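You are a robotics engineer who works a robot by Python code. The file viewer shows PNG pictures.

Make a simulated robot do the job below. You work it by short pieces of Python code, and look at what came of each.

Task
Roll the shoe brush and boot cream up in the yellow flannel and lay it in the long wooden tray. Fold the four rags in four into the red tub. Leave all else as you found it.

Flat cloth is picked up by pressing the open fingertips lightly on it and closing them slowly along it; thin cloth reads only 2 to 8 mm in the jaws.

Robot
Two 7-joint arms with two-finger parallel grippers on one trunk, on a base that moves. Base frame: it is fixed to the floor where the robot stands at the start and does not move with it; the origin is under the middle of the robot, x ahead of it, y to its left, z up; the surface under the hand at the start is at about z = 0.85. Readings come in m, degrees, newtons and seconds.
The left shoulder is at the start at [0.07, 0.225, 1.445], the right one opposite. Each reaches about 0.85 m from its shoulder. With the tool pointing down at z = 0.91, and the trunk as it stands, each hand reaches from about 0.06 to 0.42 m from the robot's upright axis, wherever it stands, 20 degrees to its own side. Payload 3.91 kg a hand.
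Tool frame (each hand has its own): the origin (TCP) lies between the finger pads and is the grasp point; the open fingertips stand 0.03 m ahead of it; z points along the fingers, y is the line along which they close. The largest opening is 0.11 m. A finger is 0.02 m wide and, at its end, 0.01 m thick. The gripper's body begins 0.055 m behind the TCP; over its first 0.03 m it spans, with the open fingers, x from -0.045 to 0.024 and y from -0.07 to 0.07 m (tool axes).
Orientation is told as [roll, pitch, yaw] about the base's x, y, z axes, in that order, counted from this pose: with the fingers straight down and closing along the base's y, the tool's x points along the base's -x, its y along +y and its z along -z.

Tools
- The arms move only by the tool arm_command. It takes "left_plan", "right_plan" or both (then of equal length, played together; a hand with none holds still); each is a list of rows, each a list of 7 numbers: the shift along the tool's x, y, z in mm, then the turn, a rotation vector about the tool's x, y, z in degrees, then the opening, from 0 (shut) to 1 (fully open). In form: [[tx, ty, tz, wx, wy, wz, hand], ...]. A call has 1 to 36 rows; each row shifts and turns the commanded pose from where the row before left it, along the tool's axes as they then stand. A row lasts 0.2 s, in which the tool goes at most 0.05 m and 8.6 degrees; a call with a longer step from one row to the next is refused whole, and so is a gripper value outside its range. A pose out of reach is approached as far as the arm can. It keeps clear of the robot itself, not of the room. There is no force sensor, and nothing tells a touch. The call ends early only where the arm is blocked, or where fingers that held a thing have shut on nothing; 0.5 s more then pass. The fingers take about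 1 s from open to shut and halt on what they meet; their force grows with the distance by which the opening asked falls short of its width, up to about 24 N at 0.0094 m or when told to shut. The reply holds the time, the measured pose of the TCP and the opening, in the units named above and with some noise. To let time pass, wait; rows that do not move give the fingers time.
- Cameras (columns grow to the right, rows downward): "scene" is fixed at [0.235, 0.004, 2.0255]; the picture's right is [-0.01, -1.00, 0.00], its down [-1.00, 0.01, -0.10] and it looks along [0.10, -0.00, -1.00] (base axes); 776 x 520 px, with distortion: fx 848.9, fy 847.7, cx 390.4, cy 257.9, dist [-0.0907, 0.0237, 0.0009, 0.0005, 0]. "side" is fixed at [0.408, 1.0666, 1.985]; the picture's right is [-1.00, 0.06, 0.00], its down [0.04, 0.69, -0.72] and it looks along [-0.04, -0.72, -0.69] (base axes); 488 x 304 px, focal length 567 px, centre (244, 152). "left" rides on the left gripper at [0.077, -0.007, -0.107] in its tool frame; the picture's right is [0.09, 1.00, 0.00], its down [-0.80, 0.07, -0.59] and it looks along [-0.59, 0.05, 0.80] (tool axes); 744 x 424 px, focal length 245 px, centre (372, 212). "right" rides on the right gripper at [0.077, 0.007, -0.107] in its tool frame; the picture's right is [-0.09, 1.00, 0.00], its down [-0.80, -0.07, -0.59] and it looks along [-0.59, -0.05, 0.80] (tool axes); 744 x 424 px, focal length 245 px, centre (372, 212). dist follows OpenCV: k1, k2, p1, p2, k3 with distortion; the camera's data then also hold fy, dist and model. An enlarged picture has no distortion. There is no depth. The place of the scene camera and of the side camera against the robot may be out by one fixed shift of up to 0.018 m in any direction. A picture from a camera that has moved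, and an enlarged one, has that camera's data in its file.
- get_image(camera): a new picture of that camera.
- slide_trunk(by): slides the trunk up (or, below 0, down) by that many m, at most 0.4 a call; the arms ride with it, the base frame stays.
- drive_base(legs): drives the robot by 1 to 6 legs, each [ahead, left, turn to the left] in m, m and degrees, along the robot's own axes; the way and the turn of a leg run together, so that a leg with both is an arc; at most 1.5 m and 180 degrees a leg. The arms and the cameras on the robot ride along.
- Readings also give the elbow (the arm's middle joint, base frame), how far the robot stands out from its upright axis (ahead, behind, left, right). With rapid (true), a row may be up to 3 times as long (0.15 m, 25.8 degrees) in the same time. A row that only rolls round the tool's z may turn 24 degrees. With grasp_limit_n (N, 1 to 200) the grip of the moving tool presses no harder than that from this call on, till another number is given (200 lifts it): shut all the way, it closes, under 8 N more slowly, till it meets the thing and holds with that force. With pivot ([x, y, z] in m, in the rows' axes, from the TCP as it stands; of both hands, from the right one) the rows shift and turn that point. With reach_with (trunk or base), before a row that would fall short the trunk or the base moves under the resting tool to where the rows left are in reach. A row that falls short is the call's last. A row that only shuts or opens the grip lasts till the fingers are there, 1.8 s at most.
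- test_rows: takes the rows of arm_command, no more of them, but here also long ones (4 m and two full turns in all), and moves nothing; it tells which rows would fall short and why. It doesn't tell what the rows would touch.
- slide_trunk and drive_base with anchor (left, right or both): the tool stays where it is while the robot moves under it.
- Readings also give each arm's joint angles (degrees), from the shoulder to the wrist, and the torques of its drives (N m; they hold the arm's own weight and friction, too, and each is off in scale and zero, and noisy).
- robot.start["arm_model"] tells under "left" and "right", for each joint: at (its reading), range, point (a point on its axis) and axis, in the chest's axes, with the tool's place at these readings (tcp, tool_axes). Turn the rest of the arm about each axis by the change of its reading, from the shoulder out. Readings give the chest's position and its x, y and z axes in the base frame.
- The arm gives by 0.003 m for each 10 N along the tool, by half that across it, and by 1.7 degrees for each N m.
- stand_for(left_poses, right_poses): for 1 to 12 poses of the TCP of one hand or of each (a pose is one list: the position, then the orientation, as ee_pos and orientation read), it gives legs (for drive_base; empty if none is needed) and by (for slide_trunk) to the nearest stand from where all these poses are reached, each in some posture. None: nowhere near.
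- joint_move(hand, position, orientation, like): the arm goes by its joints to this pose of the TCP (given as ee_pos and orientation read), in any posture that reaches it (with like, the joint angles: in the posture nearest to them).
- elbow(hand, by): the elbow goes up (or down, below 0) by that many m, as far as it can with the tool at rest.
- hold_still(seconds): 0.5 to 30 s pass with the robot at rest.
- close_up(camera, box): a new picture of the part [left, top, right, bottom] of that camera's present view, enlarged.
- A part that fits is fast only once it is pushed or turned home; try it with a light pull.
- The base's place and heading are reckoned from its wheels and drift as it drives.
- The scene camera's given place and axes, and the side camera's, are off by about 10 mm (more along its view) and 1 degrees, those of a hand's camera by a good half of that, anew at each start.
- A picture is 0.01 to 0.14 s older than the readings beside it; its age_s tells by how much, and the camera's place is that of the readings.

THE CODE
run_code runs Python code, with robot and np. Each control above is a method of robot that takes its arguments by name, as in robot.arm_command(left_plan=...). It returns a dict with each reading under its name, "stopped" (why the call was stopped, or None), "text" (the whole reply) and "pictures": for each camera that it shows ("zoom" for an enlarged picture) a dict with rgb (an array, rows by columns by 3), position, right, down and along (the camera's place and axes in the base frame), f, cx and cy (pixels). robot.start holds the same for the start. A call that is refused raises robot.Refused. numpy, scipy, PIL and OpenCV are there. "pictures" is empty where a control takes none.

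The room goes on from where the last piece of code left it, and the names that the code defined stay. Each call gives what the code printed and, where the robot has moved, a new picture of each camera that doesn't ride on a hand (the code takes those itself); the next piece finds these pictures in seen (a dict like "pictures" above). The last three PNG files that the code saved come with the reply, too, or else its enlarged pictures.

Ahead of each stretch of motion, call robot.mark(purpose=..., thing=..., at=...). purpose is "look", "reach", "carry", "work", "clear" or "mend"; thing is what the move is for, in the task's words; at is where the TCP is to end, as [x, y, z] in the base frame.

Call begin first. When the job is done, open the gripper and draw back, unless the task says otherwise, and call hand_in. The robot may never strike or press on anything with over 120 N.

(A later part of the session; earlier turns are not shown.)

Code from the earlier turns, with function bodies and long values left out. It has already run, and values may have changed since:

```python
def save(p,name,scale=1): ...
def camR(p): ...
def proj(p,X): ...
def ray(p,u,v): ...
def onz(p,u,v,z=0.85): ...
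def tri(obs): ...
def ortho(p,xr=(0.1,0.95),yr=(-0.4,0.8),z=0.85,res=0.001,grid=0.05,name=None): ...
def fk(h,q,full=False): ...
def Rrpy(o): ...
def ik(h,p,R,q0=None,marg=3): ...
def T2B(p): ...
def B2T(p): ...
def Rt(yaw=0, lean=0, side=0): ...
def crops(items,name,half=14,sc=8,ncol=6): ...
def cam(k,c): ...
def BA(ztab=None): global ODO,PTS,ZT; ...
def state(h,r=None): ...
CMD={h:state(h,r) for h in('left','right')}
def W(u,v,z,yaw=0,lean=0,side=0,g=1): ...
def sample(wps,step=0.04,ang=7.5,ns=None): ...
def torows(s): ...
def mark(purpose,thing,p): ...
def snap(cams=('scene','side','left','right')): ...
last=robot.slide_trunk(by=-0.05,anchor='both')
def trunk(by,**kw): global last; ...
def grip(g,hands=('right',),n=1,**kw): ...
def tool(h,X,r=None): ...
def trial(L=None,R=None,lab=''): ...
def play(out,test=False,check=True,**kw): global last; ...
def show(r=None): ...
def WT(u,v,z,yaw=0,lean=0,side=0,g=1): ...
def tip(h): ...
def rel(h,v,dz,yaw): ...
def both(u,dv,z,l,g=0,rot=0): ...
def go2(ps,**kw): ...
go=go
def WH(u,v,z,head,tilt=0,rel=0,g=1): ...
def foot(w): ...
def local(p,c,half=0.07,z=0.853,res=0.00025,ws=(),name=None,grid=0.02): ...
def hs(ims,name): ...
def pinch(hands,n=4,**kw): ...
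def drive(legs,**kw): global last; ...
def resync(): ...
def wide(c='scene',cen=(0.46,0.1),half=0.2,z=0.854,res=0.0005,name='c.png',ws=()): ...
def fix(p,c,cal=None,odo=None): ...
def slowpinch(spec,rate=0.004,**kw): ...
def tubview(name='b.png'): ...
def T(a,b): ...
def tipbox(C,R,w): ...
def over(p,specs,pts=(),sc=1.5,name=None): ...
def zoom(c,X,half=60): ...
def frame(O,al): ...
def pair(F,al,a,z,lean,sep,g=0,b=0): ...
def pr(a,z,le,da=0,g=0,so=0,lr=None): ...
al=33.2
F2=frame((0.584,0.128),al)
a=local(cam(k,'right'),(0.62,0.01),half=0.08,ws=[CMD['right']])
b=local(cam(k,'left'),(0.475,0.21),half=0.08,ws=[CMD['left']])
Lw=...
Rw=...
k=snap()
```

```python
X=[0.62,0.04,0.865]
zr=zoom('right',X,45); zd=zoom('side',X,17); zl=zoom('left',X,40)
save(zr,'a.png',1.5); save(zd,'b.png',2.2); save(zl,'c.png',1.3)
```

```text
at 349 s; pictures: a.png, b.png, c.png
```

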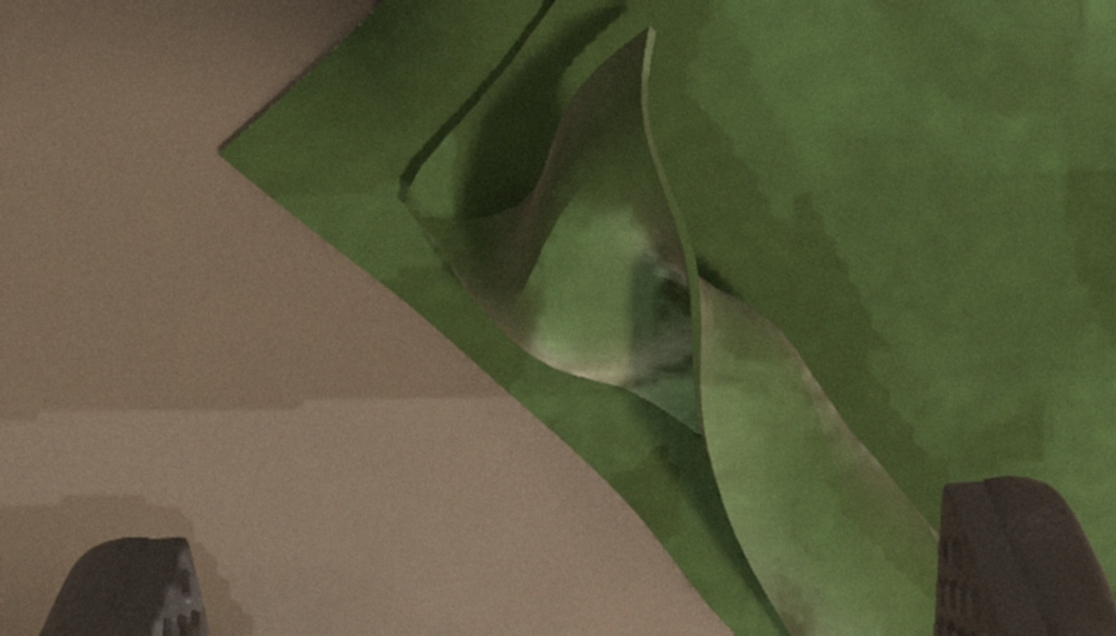

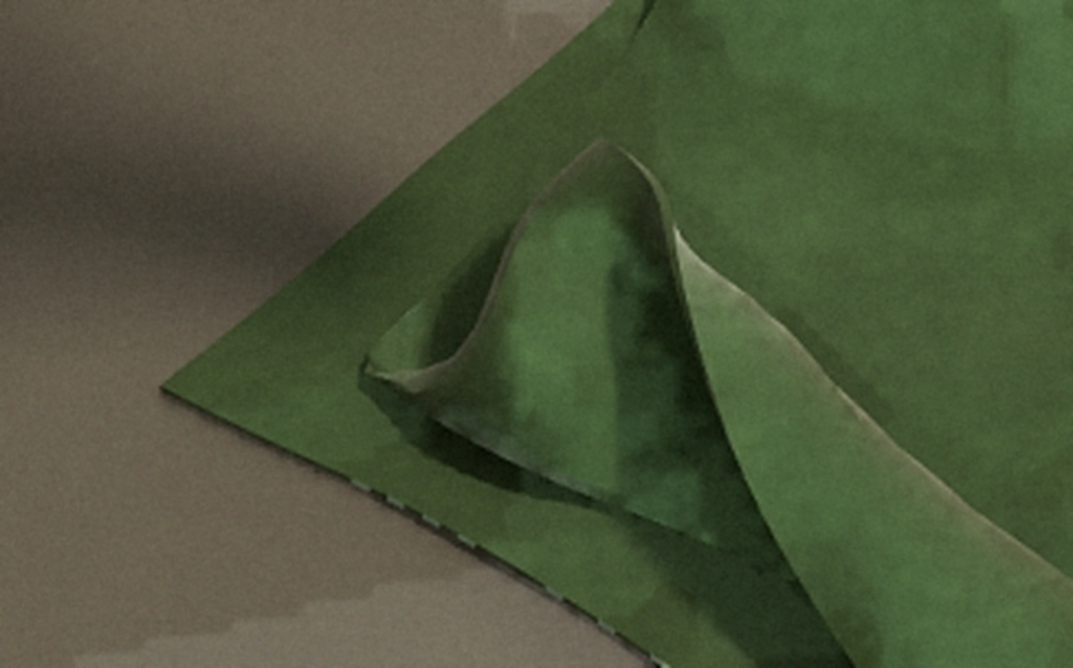

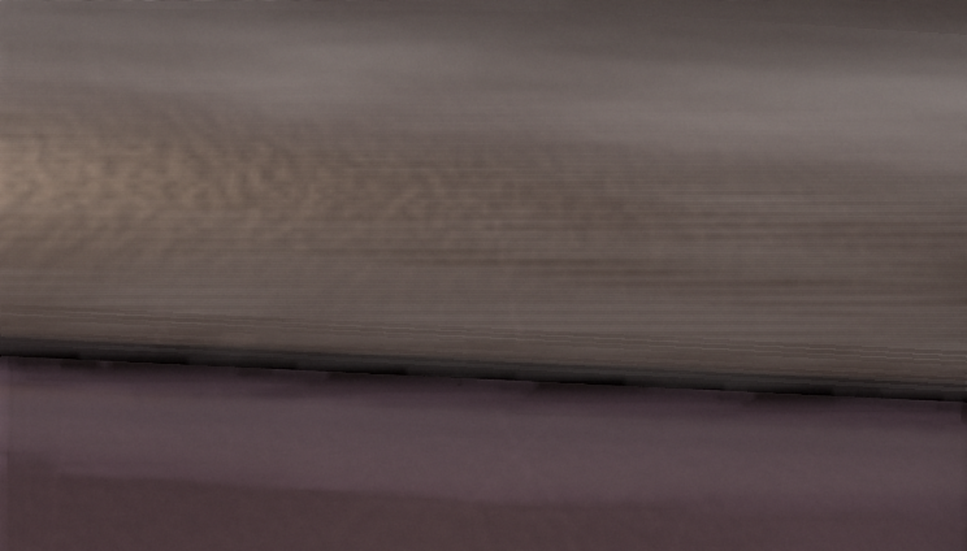

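```python
def T2(a,b): return tri([(zr,a[0]/1.5,a[1]/1.5),(zd,b[0]/2.2,b[1]/2.2)])
for n,a,b in [('tip',(650,30),(602,140)),('crease',(403,192),(368,368)),('bottom',(220,150),(163,388)),('side mid',(545,175),(480,330)),('side up',(570,95),(528,210)),('edge x',(698,275),(680,235)),('crease2',(620,385),(600,497))]:
    X,e=T2(a,b); print(n,np.round(X,4),e)
```

```text
tip [0.6064 0.0045 0.8597] [0.0007, 0.0007]
crease [0.6423 0.0263 0.8511] [0.0001, 0.0001]
bottom [0.6681 0.0198 0.8482] [0.0001, 0.0001]
side mid [0.6248 0.0249 0.8513] [0.0025, 0.0025]
side up [0.6175 0.0122 0.8581] [0.0008, 0.0008]
edge x [0.6006 0.0319 0.8705] [0.0002, 0.0002]
crease2 [0.6157 0.0566 0.8524] [0.0011, 0.0011]
at 349 s; pictures: none, as the robot has not moved
```

```python
mark('mend','green rag',[0.655,0.035,0.89])
S=[WH(0.585,0.005,0.905,30,3,25,0.1),WH(0.578,0.006,0.8595,30,2,3,0),WH(0.615,0.022,0.859,30,7,3,0),WH(0.655,0.036,0.860,30,14,3,0),WH(0.645,0.04,0.90,30,14,3,0.2),WH(0.59,0.07,0.925,33,7,0,0.6)]
go(R=S,step=[0.025,0.018,0.009,0.009,0.02,0.025])
k=snap()
wide('scene',(0.53,0.09),0.17,name='a.png'); wide('side',(0.53,0.09),0.17,name='b.png'); save(cam(k,'right'),'c.png',1.5)
```

```text
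l [0.4384 0.2964 0.9898] [-56.9  -0.   -0.1] w 0.0437 err [-0.1  0.8 -0.2] q [106, 55, -121, 109, -70, 3, 85] tq [14.06, -2.18, 7.9, 0.22]
r [0.586  0.0685 0.9547] [33.2  5.8  3.5] w 0.0655 err [-0.9  0.5 -0.1] q [78, -5, -86, 41, -77, -14, 100] tq [23.91, -2.07, 5.47, 1.22]
t 354.8 chest z 1.3105 
snap 63
at 355 s; pictures: scene, side, a.png, b.png, c.png
```

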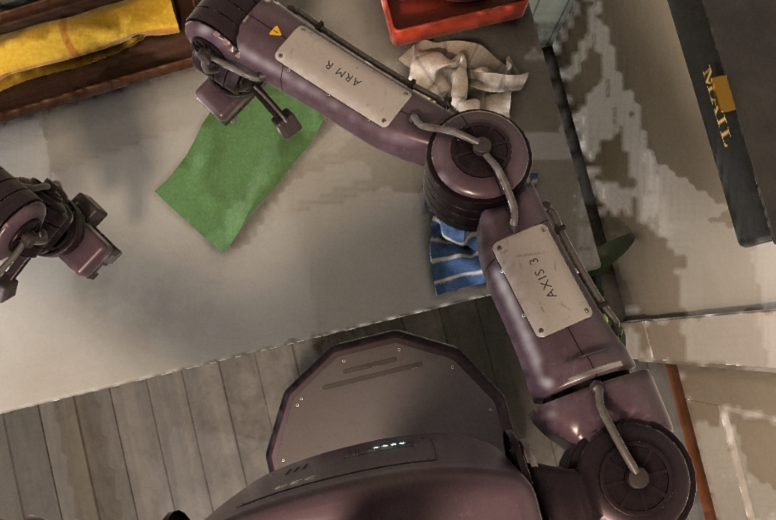

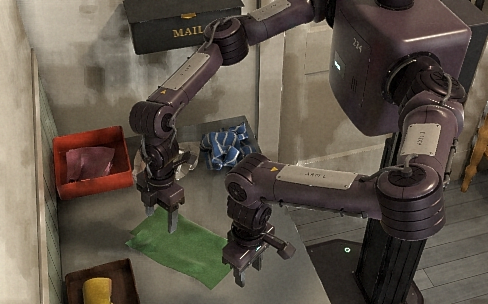

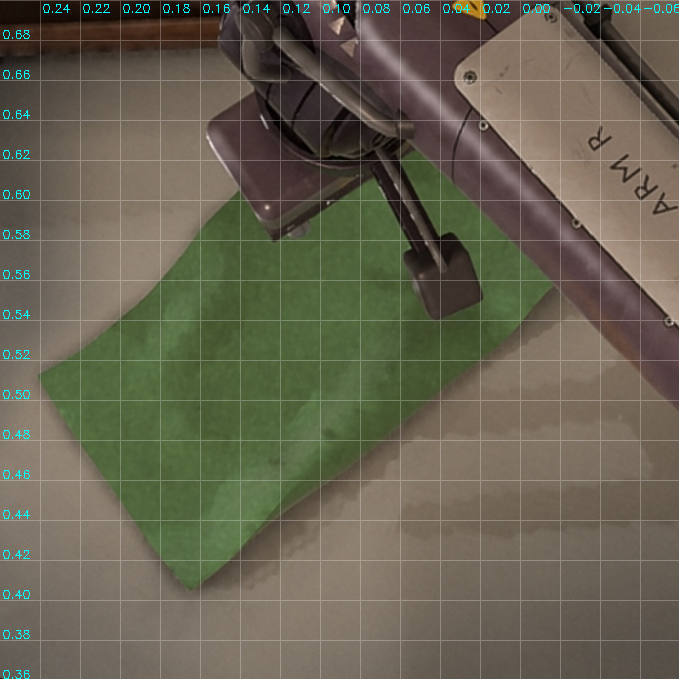

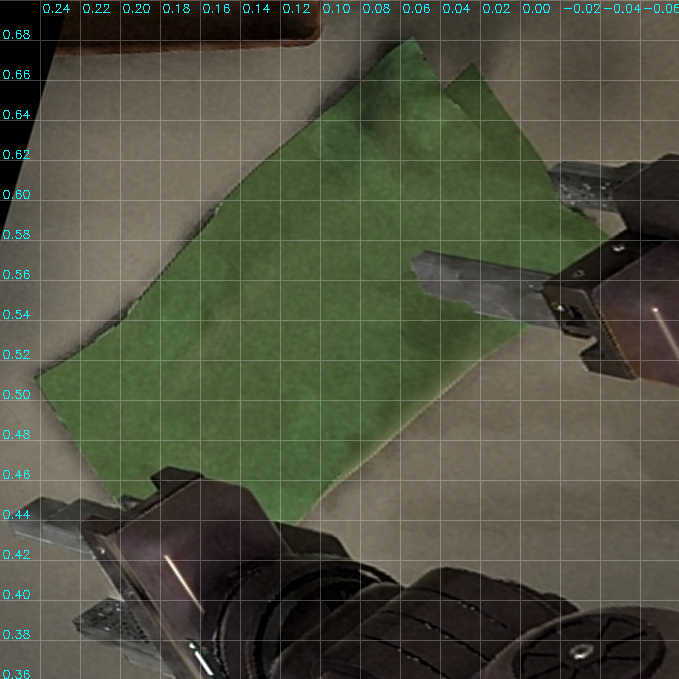

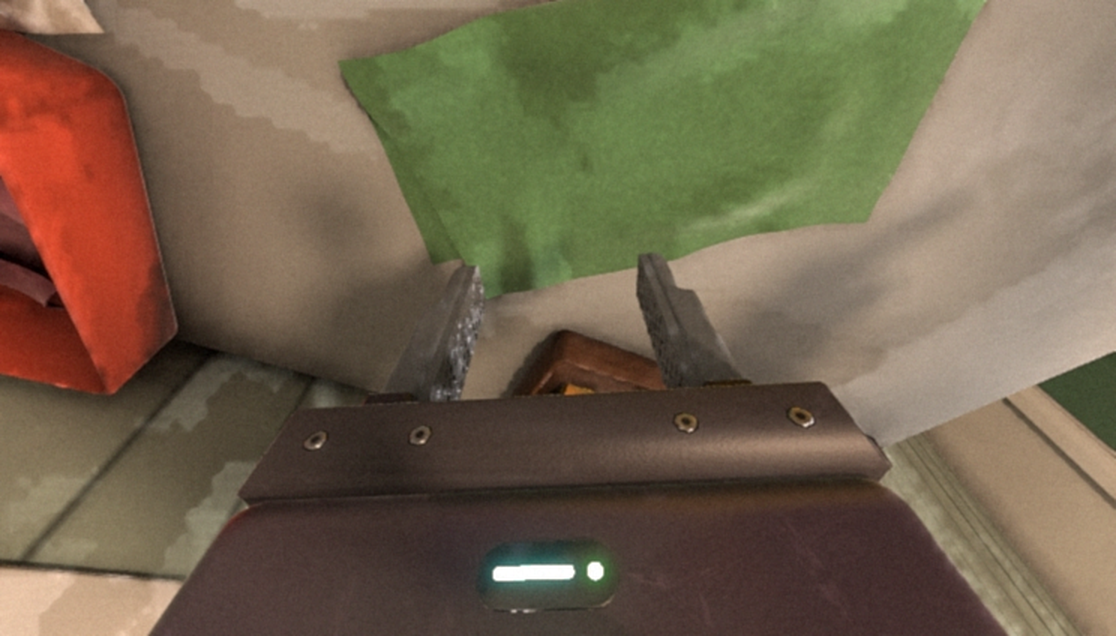

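```python
P=np.array([0.545,0.102]); al=39
def WD(u,v,z,yaw,lean,tilt,g=0):
    # fingers lean along the ridge (heading yaw) and tilt toward the trailing side (yaw+90)
    from scipy.spatial.transform import Rotation as Rot
    M=Rot.from_euler('z',yaw,degrees=True).as_matrix()@Rt(0,lean,tilt)
    best=None
    from scipy.optimize import least_squares
    s=least_squares(lambda x:(Rt(*x)-M).ravel(),[yaw,lean,tilt])
    return WT(u,v,z,*s.x,g=g)
dn=[WD(*P,0.875,al,3,0,0.77),WD(*P,0.8515,al,3,0,0.77)]
drag=[WD(0.549,0.097,0.885,al,3,2),WD(0.575,0.066,0.908,al,4,10),WD(0.625,0.01,0.908,al-1,6,16),WD(0.675,-0.048,0.915,32,10,18)]
tubp=[WD(0.712,-0.11,0.932,18,18,18),WD(0.727,-0.17,0.932,6,22,18),WD(0.73,-0.225,0.915,0,24,19),WD(0.73,-0.262,0.895,0,25,21),WD(0.73,-0.278,0.884,0,25,21)]
print(np.round(drag,3))
go(R=dn+drag+tubp,test=True,step=0.045)
```

```text
[[ 0.548  0.095  0.915 38.98   1.074  3.442  0.   ]
 [ 0.577  0.061  0.937 38.367 -3.142 10.299  0.   ]
 [ 0.628  0.002  0.937 36.444 -4.957 16.345  0.   ]
 [ 0.675 -0.059  0.943 30.267 -0.802 20.496  0.   ]]
19 rows: every row is in reach
at 355 s; pictures: scene, side
```

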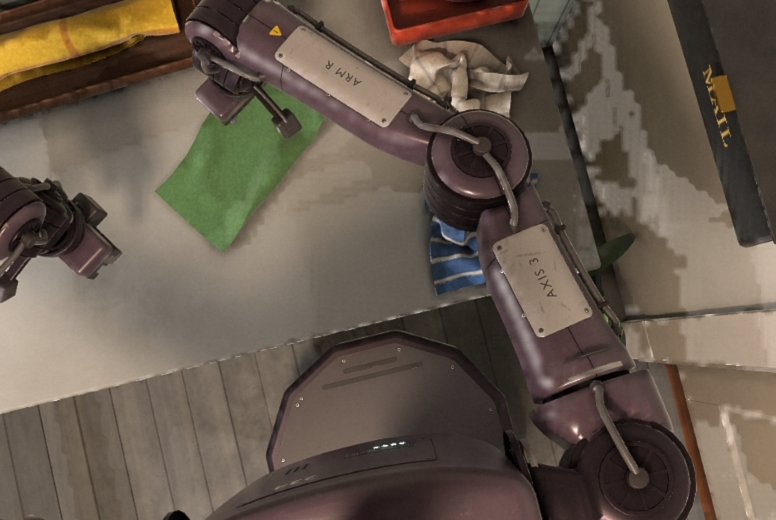

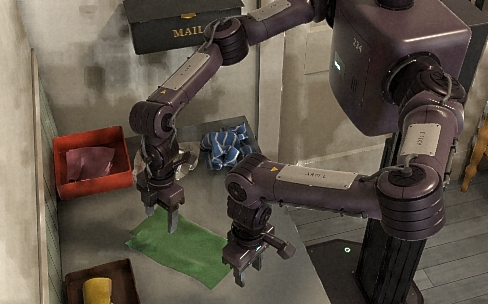

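```python
mark('reach','green rag',[*P,0.88])
dn=[WD(0.552,0.097,0.88,al,9,0,0.77),WD(*P,0.862,al,9,0,0.77),WD(*P,0.8527,al,9,0,0.77)]
go(R=dn,step=[0.025,0.012,0.006])
go(R=[WD(*(P+[0.0005,0.0005]),0.8527,al,9,0,0.0)],ns=[1]) if False else None
pinch(['right'],n=3)
k=snap()
wide('scene',(0.53,0.09),0.17,name='a.png'); save(zoom('side',[*P,0.87],45),'b.png',2); save(cam(k,'right'),'c.png',1.5)
```

```text
l [0.4378 0.2968 0.9899] [-56.9  -0.   -0.1] w 0.0437 err [-0.6  1.1 -0.1] q [106, 55, -121, 109, -70, 3, 85] tq [13.67, -2.52, 7.76, -0.05]
r [0.5403 0.0997 0.8832] [39.1  6.8  5.5] w 0.0842 err [-1.   0.6  0.9] q [70, -4, -89, 48, -69, -19, 99] tq [19.78, -2.13, 5.51, 2.0]
t 356.7 chest z 1.3106 
l [0.4379 0.2968 0.9899] [-56.9  -0.   -0.1] w 0.0437 err [-0.5  1.1 -0.1] q [106, 55, -121, 109, -70, 3, 85] tq [14.17, -2.18, 7.79, 0.13]
r [0.5406 0.0995 0.8834] [39.1  7.   5.4] w 0.0035 err [-0.8  0.5  1.1] q [70, -4, -89, 48, -69, -19, 99] tq [20.32, -3.7, 5.46, 1.97]
t 361.4 chest z 1.3105 
snap 64
at 361 s; pictures: scene, side, a.png, b.png, c.png
```

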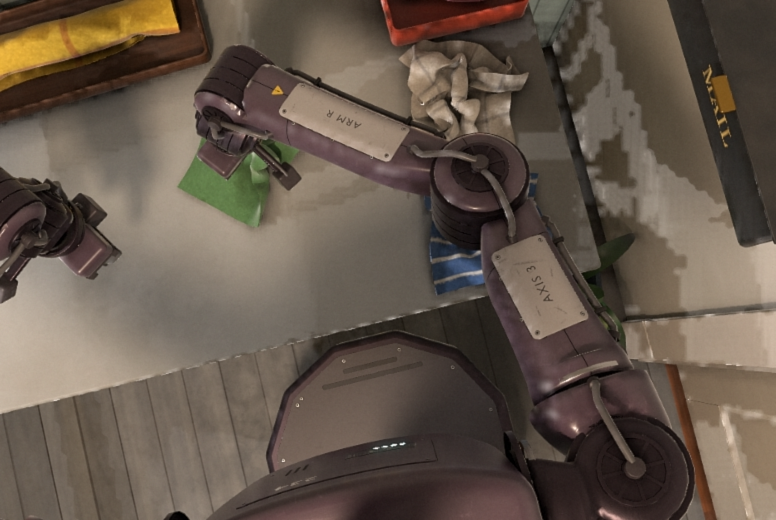

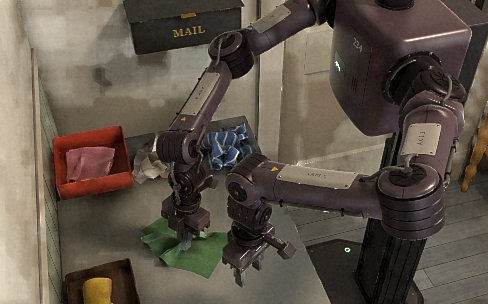

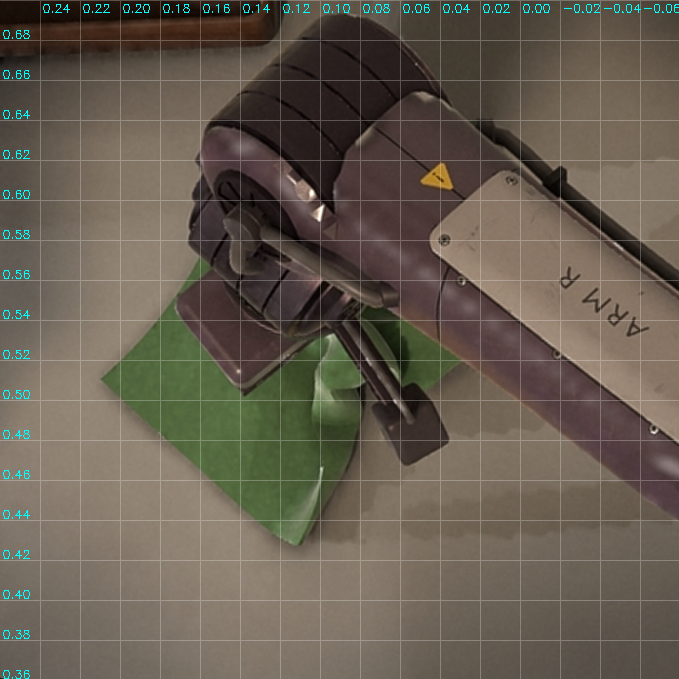

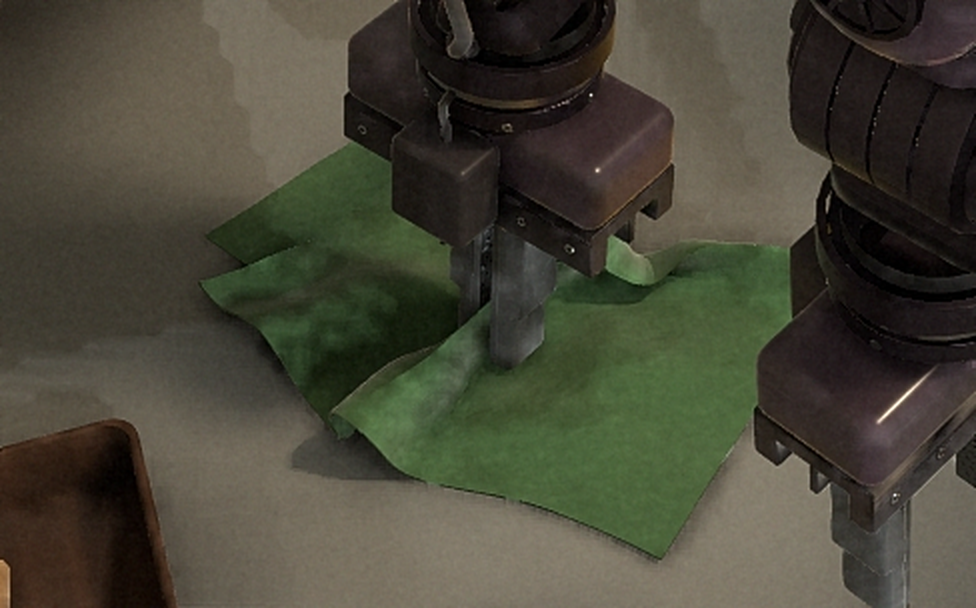

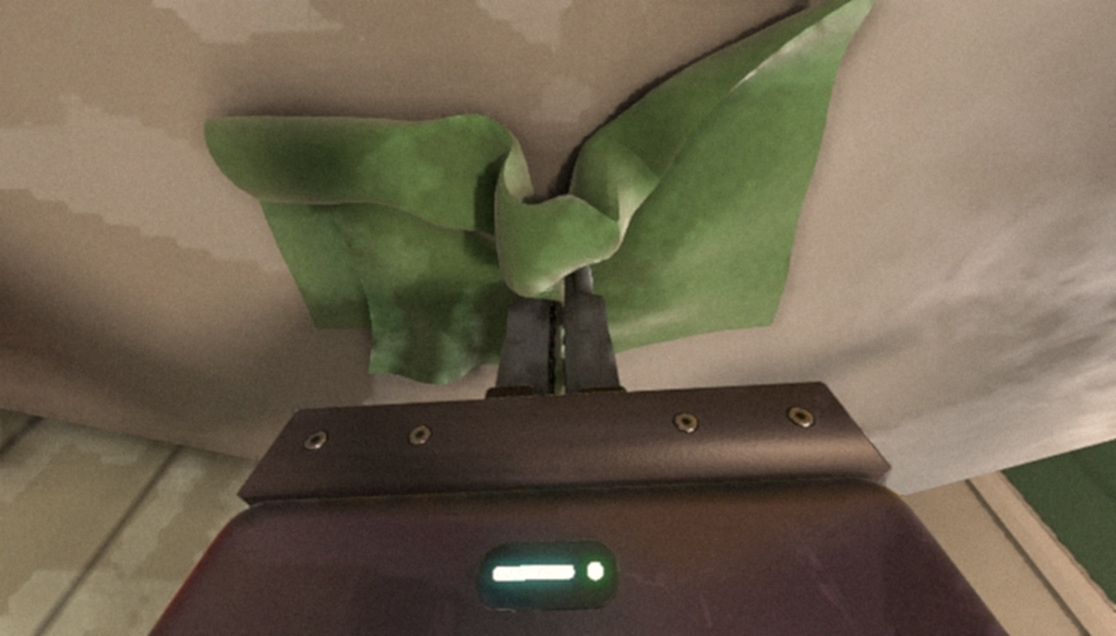

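```python
a=local(cam(k,'right'),P,half=0.15,res=0.0004,z=0.855,ws=[CMD['right']]); b=local(zoom('side',[*P,0.86],50),P,half=0.15,res=0.0004,ws=[CMD['right']])
hs([a,b],'a.png')
save(zoom('side',[0.59,0.135,0.865],14),'b.png',2); save(zoom('right',[0.51,0.075,0.875],60),'c.png',1.5)
```

```text
at 361 s; pictures: a.png, b.png, c.png
```

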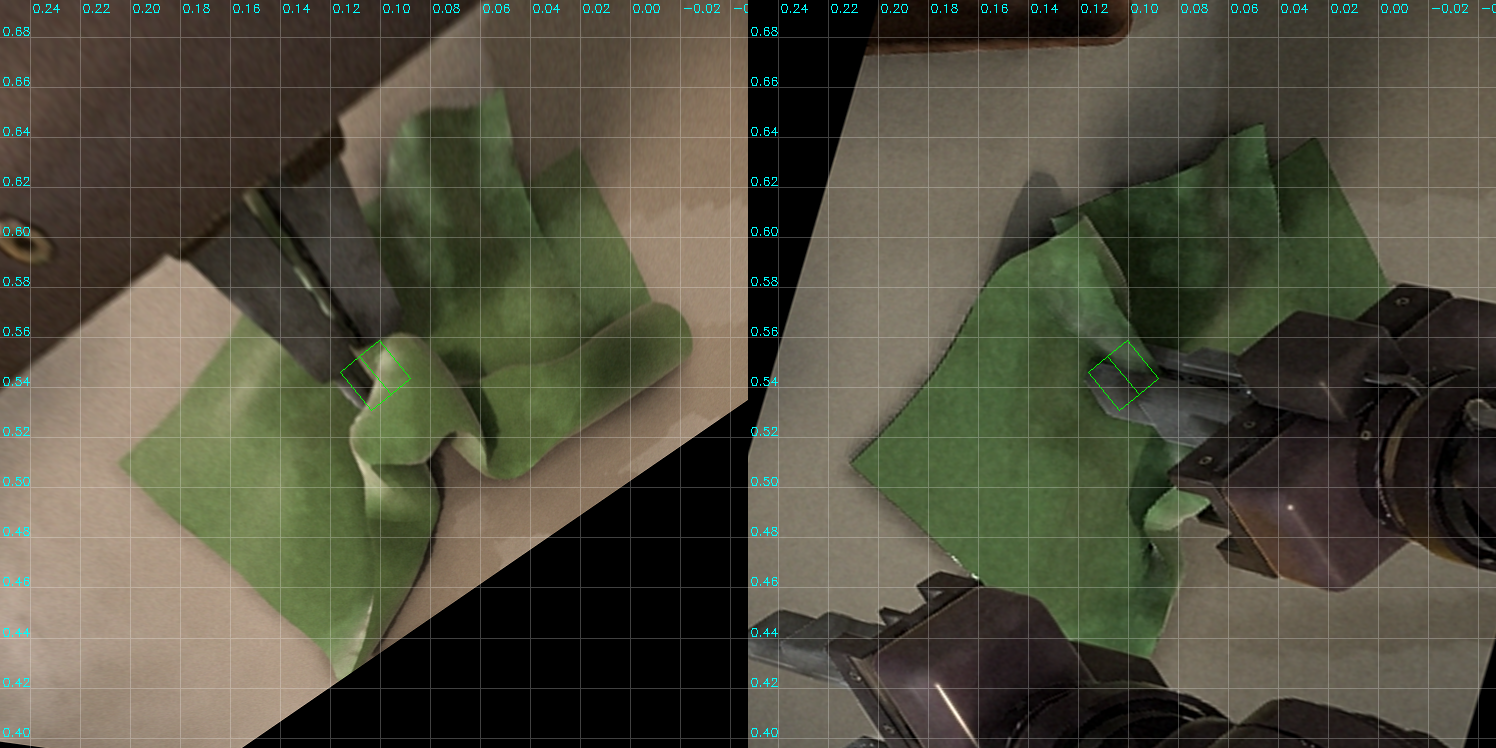

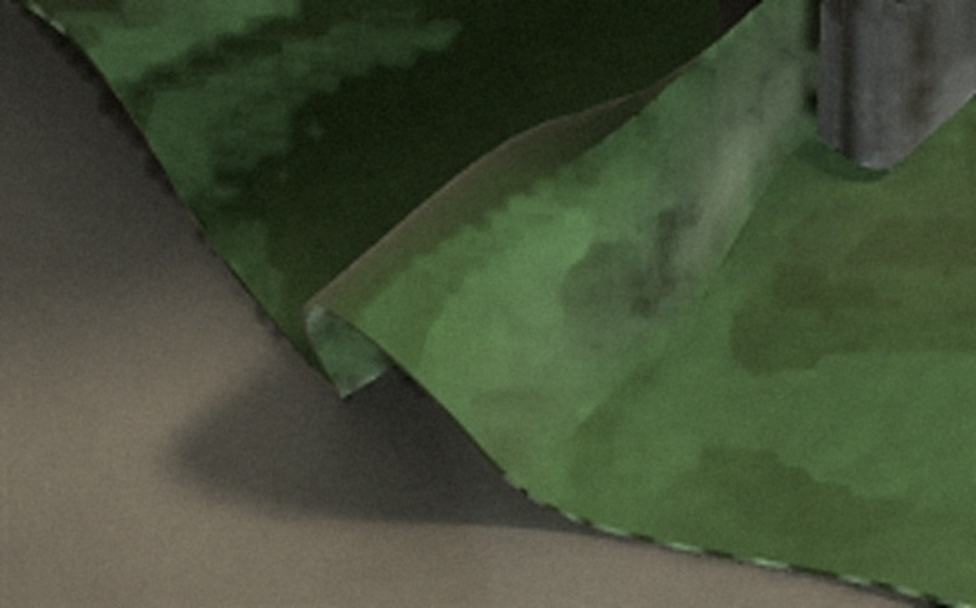

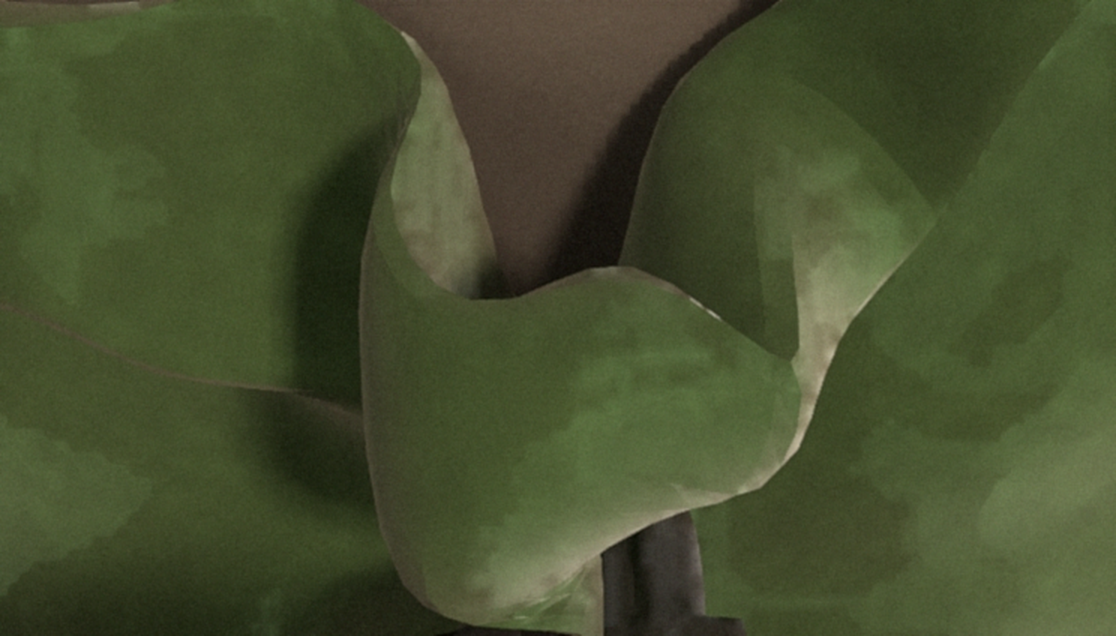

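```python
drag=[WD(0.548,0.098,0.888,al,9,2),WD(0.567,0.075,0.915,al,9,9),WD(0.62,0.012,0.912,al-1,9,16),WD(0.668,-0.042,0.912,33,11,18)]
mark('work','green rag',drag[-1][:3])
go(R=drag,step=0.016)
k=snap()
wide('scene',(0.62,0.02),0.15,name='a.png'); save(zoom('side',[0.64,0.0,0.87],35),'b.png',2); save(cam(k,'right'),'c.png',1.5)
```

```text
l [0.4381 0.2967 0.9898] [-56.9  -0.   -0.1] w 0.0437 err [-0.3  1.  -0.2] q [106, 56, -121, 109, -70, 3, 85] tq [14.14, -1.63, 7.87, 0.25]
r [ 0.6696 -0.0527  0.9398] [31.5 -0.2 21. ] w 0.0035 err [ 1.4  0.1 -0.2] q [82, -4, -131, 17, -50, 52, 101] tq [26.78, -0.61, 2.65, -4.36]
t 365.4 chest z 1.3107 
snap 65
at 365 s; pictures: scene, side, a.png, b.png, c.png
```

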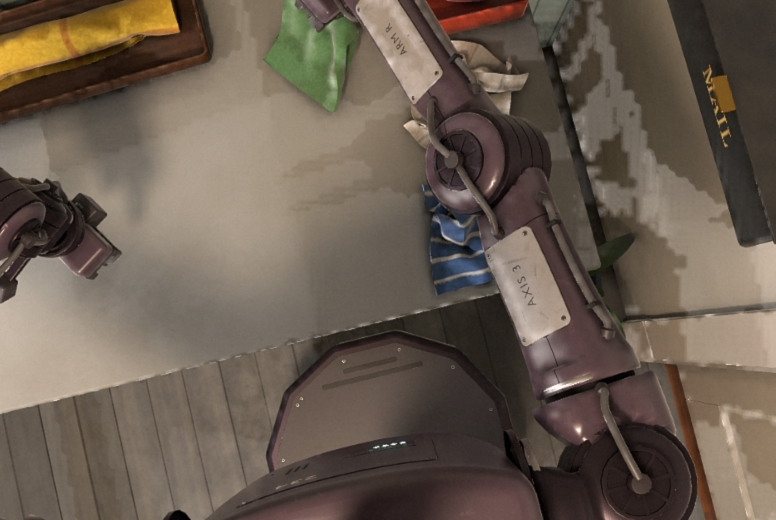

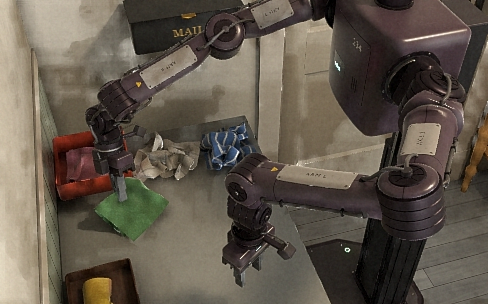

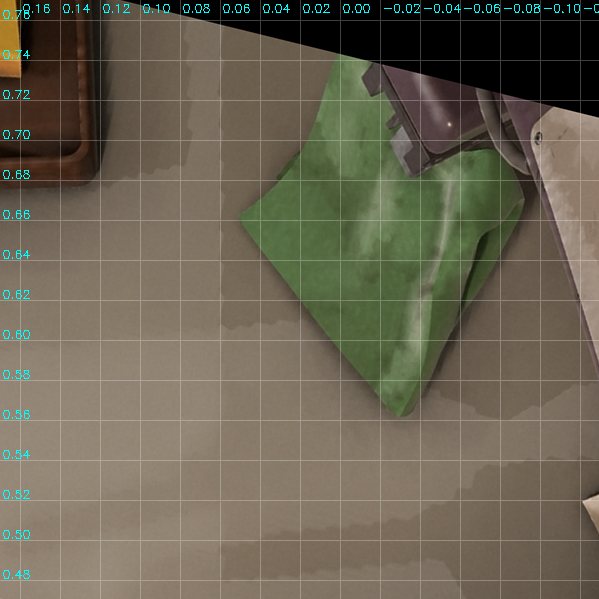

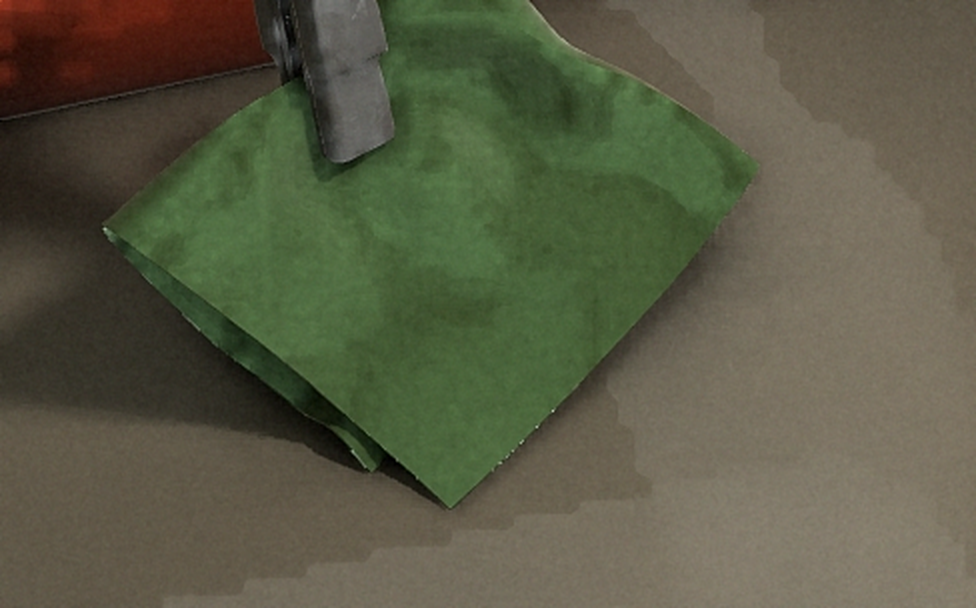

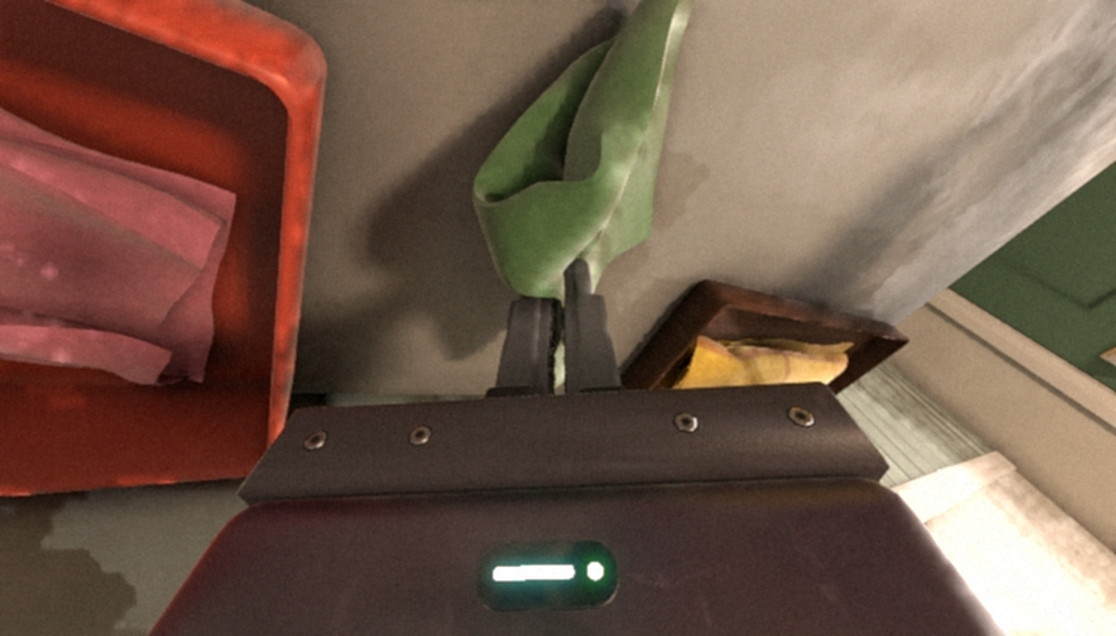

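```python
tubp=[WD(0.705,-0.078,0.921,22,19,18),WD(0.731,-0.125,0.934,9,24,18),WD(0.738,-0.175,0.933,1,26,18),WD(0.736,-0.225,0.92,0,26,19),WD(0.733,-0.265,0.90,0,25,21)]
mark('carry','green rag',tubp[-1][:3])
go(R=tubp,step=0.016)
print(B2T(last['right_elbow']))
k=snap()
tubview(); save(cam(k,'right'),'c.png',1.5)
```

```text
l [0.4381 0.2958 0.99  ] [-56.9  -0.   -0.1] w 0.0437 err [-0.3  0.1  0. ] q [106, 56, -121, 109, -70, 3, 85] tq [14.19, -2.16, 7.97, 0.26]
r [ 0.7201 -0.2757  0.9255] [ 0.  25.2 20.8] w 0.0035 err [-0.2 -0.9  0.1] q [75, 30, -95, 32, -44, 20, 105] tq [24.18, 3.43, 5.19, -0.5]
t 370.2 chest z 1.31 
[ 0.32514267 -0.3292161   1.24      ]
snap 66
at 370 s; pictures: scene, side, b.png, c.png
```

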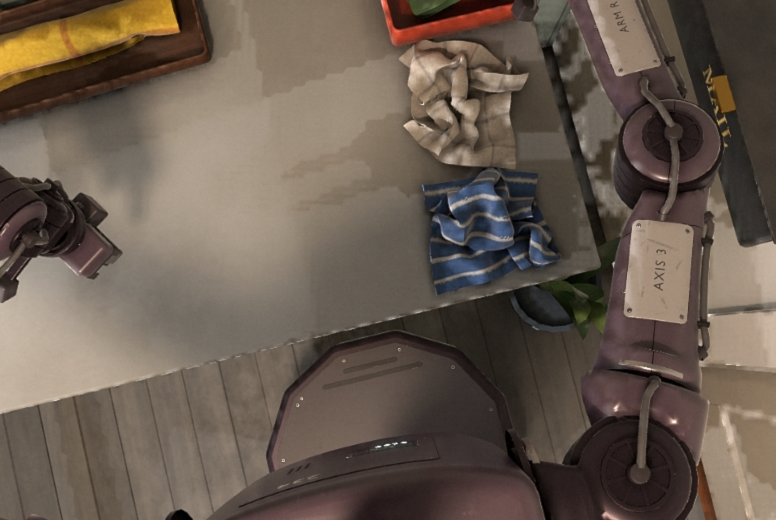

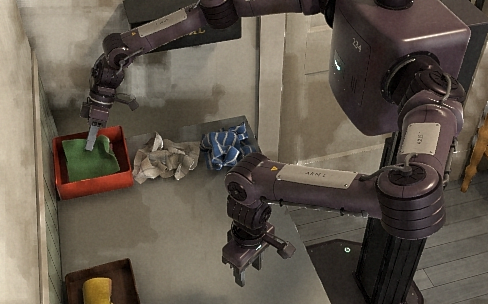

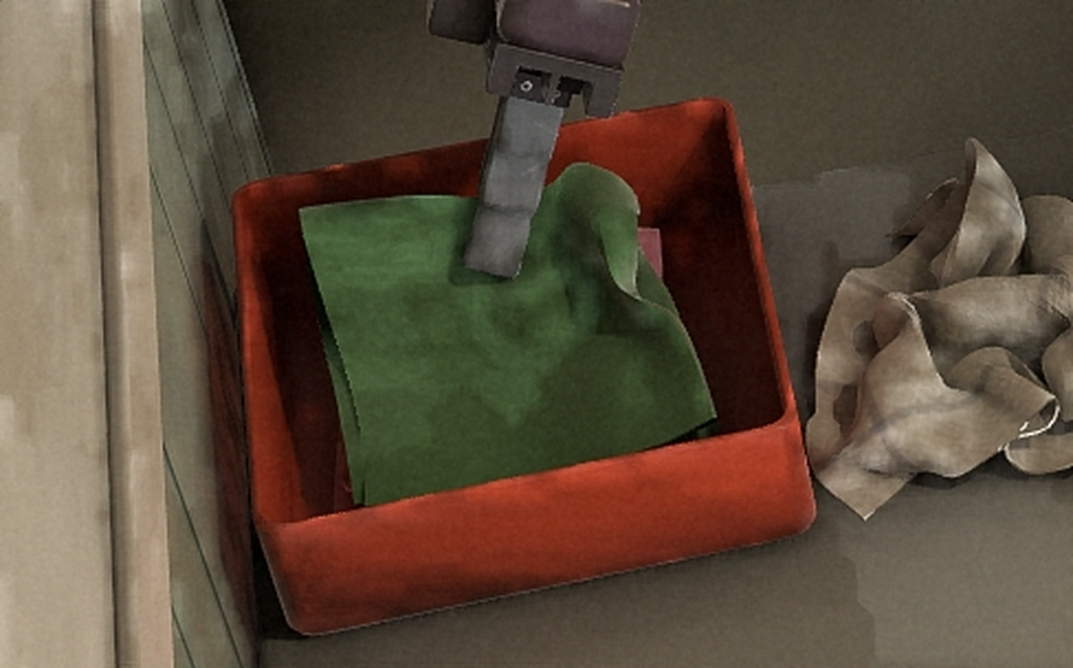

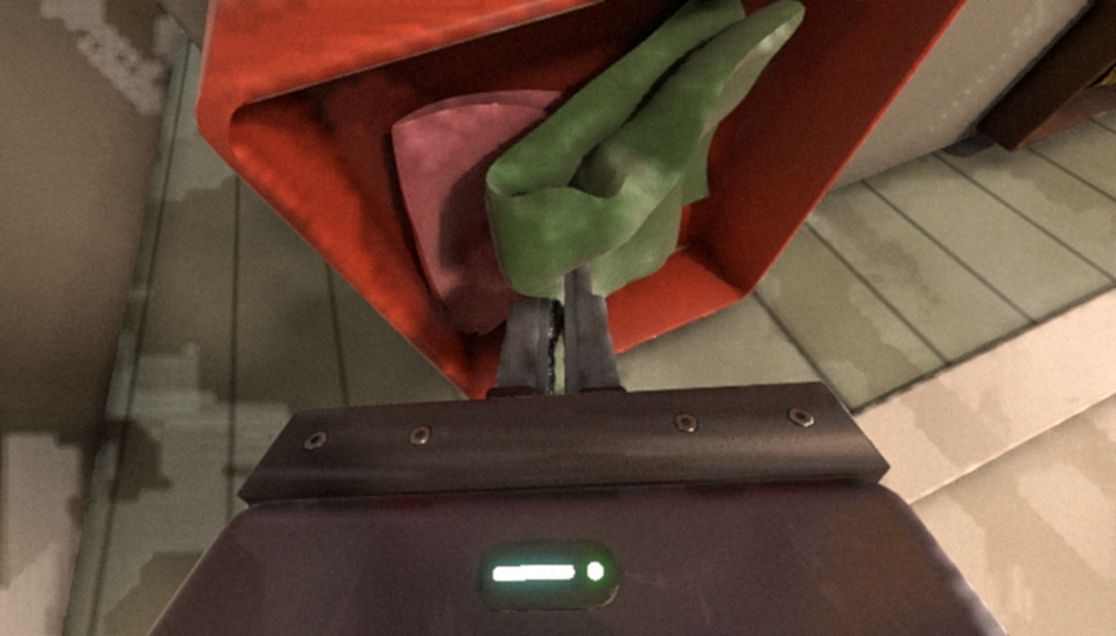

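```python
mark('clear','green rag',[0.70,-0.26,0.99])
rel=[WD(0.733,-0.272,0.884,0,25,23),WD(0.733,-0.274,0.884,0,25,23,0.2),WD(0.731,-0.284,0.90,0,25,23,0.24),WD(0.722,-0.29,0.93,0,25,18,0.24),WD(0.68,-0.255,0.965,10,21,6,0.4)]
go(R=rel,step=[0.01,0.001,0.01,0.016,0.025])
print(B2T(last['right_elbow']))
k=snap()
tubview(); save(cam(k,'right'),'c.png',1.5)
```

```text
l [0.4384 0.2957 0.9899] [-56.9  -0.1  -0.1] w 0.0437 err [-0.   0.1 -0.1] q [106, 55, -121, 109, -70, 3, 85] tq [14.34, -2.17, 7.85, 0.33]
r [ 0.6687 -0.2602  0.993 ] [10.3 19.9  9.5] w 0.0445 err [-1.3 -0.5  0.1] q [87, 41, -99, 62, -57, 4, 105] tq [22.44, 0.68, 7.45, -0.53]
t 373.5 chest z 1.3109 
[ 0.30245241 -0.37943713  1.295     ]
snap 67
at 374 s; pictures: scene, side, b.png, c.png
```

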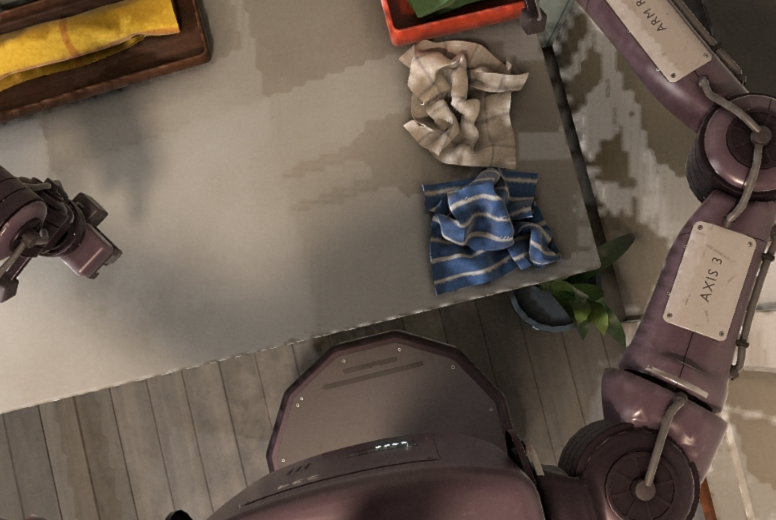

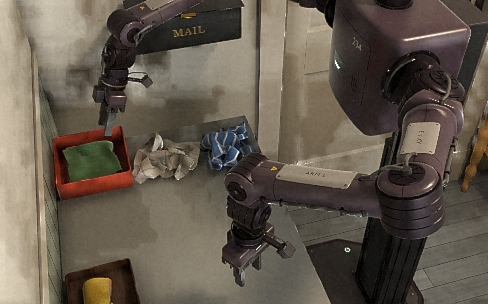

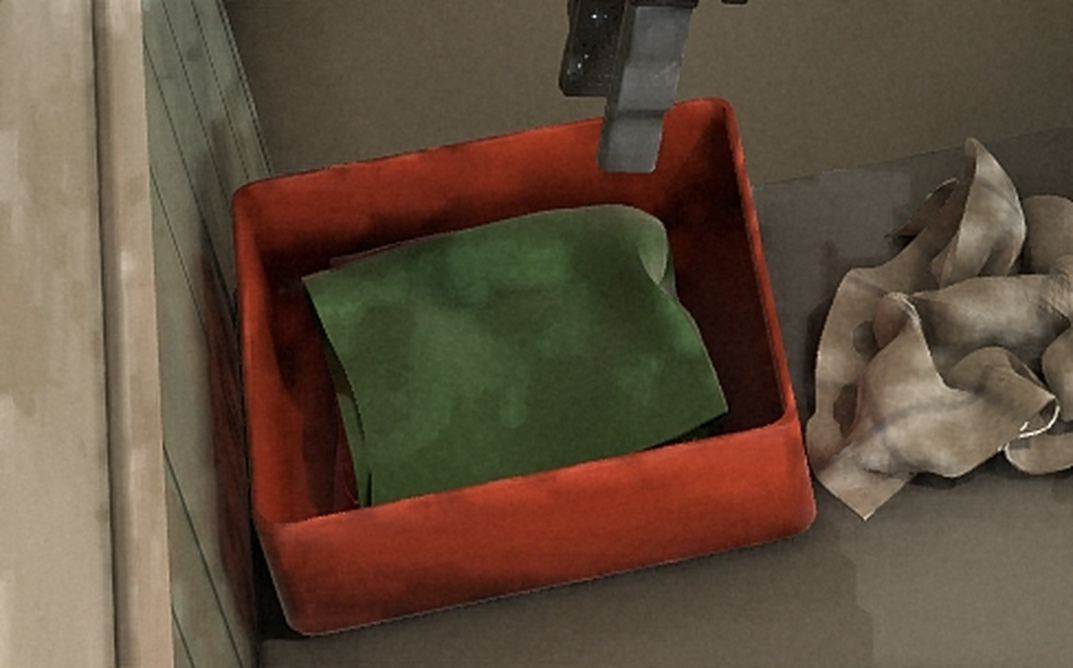

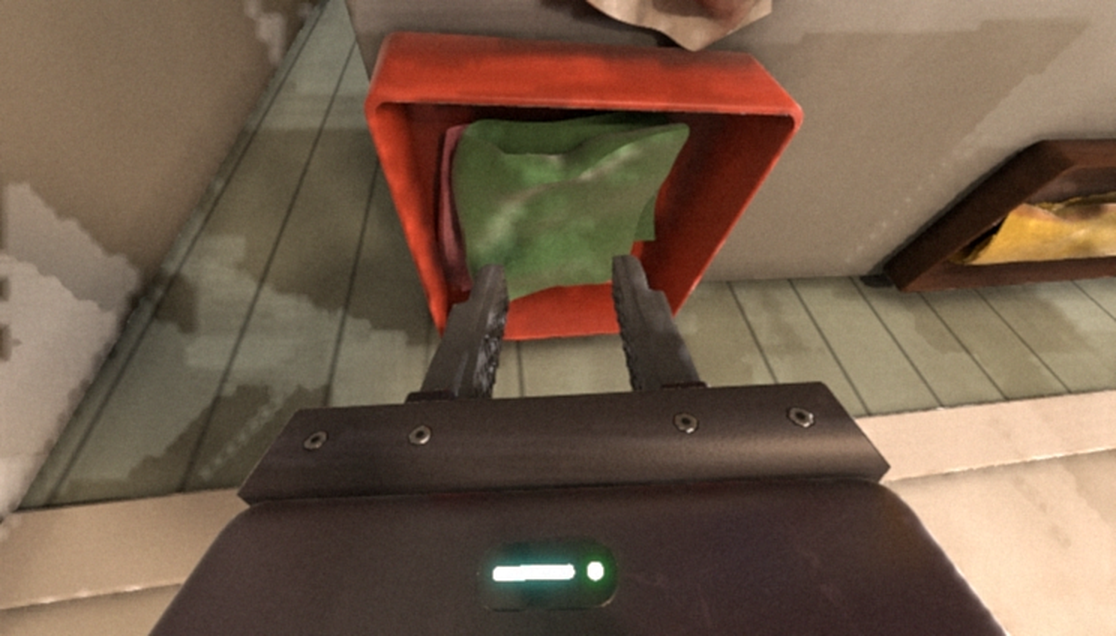

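```python
X=[0.52,-0.2,0.865]
zs=zoom('scene',X,75); zd=zoom('side',X,30)
save(zs,'a.png',1.7); save(zd,'b.png',2.6)
wide('scene',(0.44,-0.2),0.2,name='c.png');
```

```text
at 374 s; pictures: a.png, b.png, c.png
```

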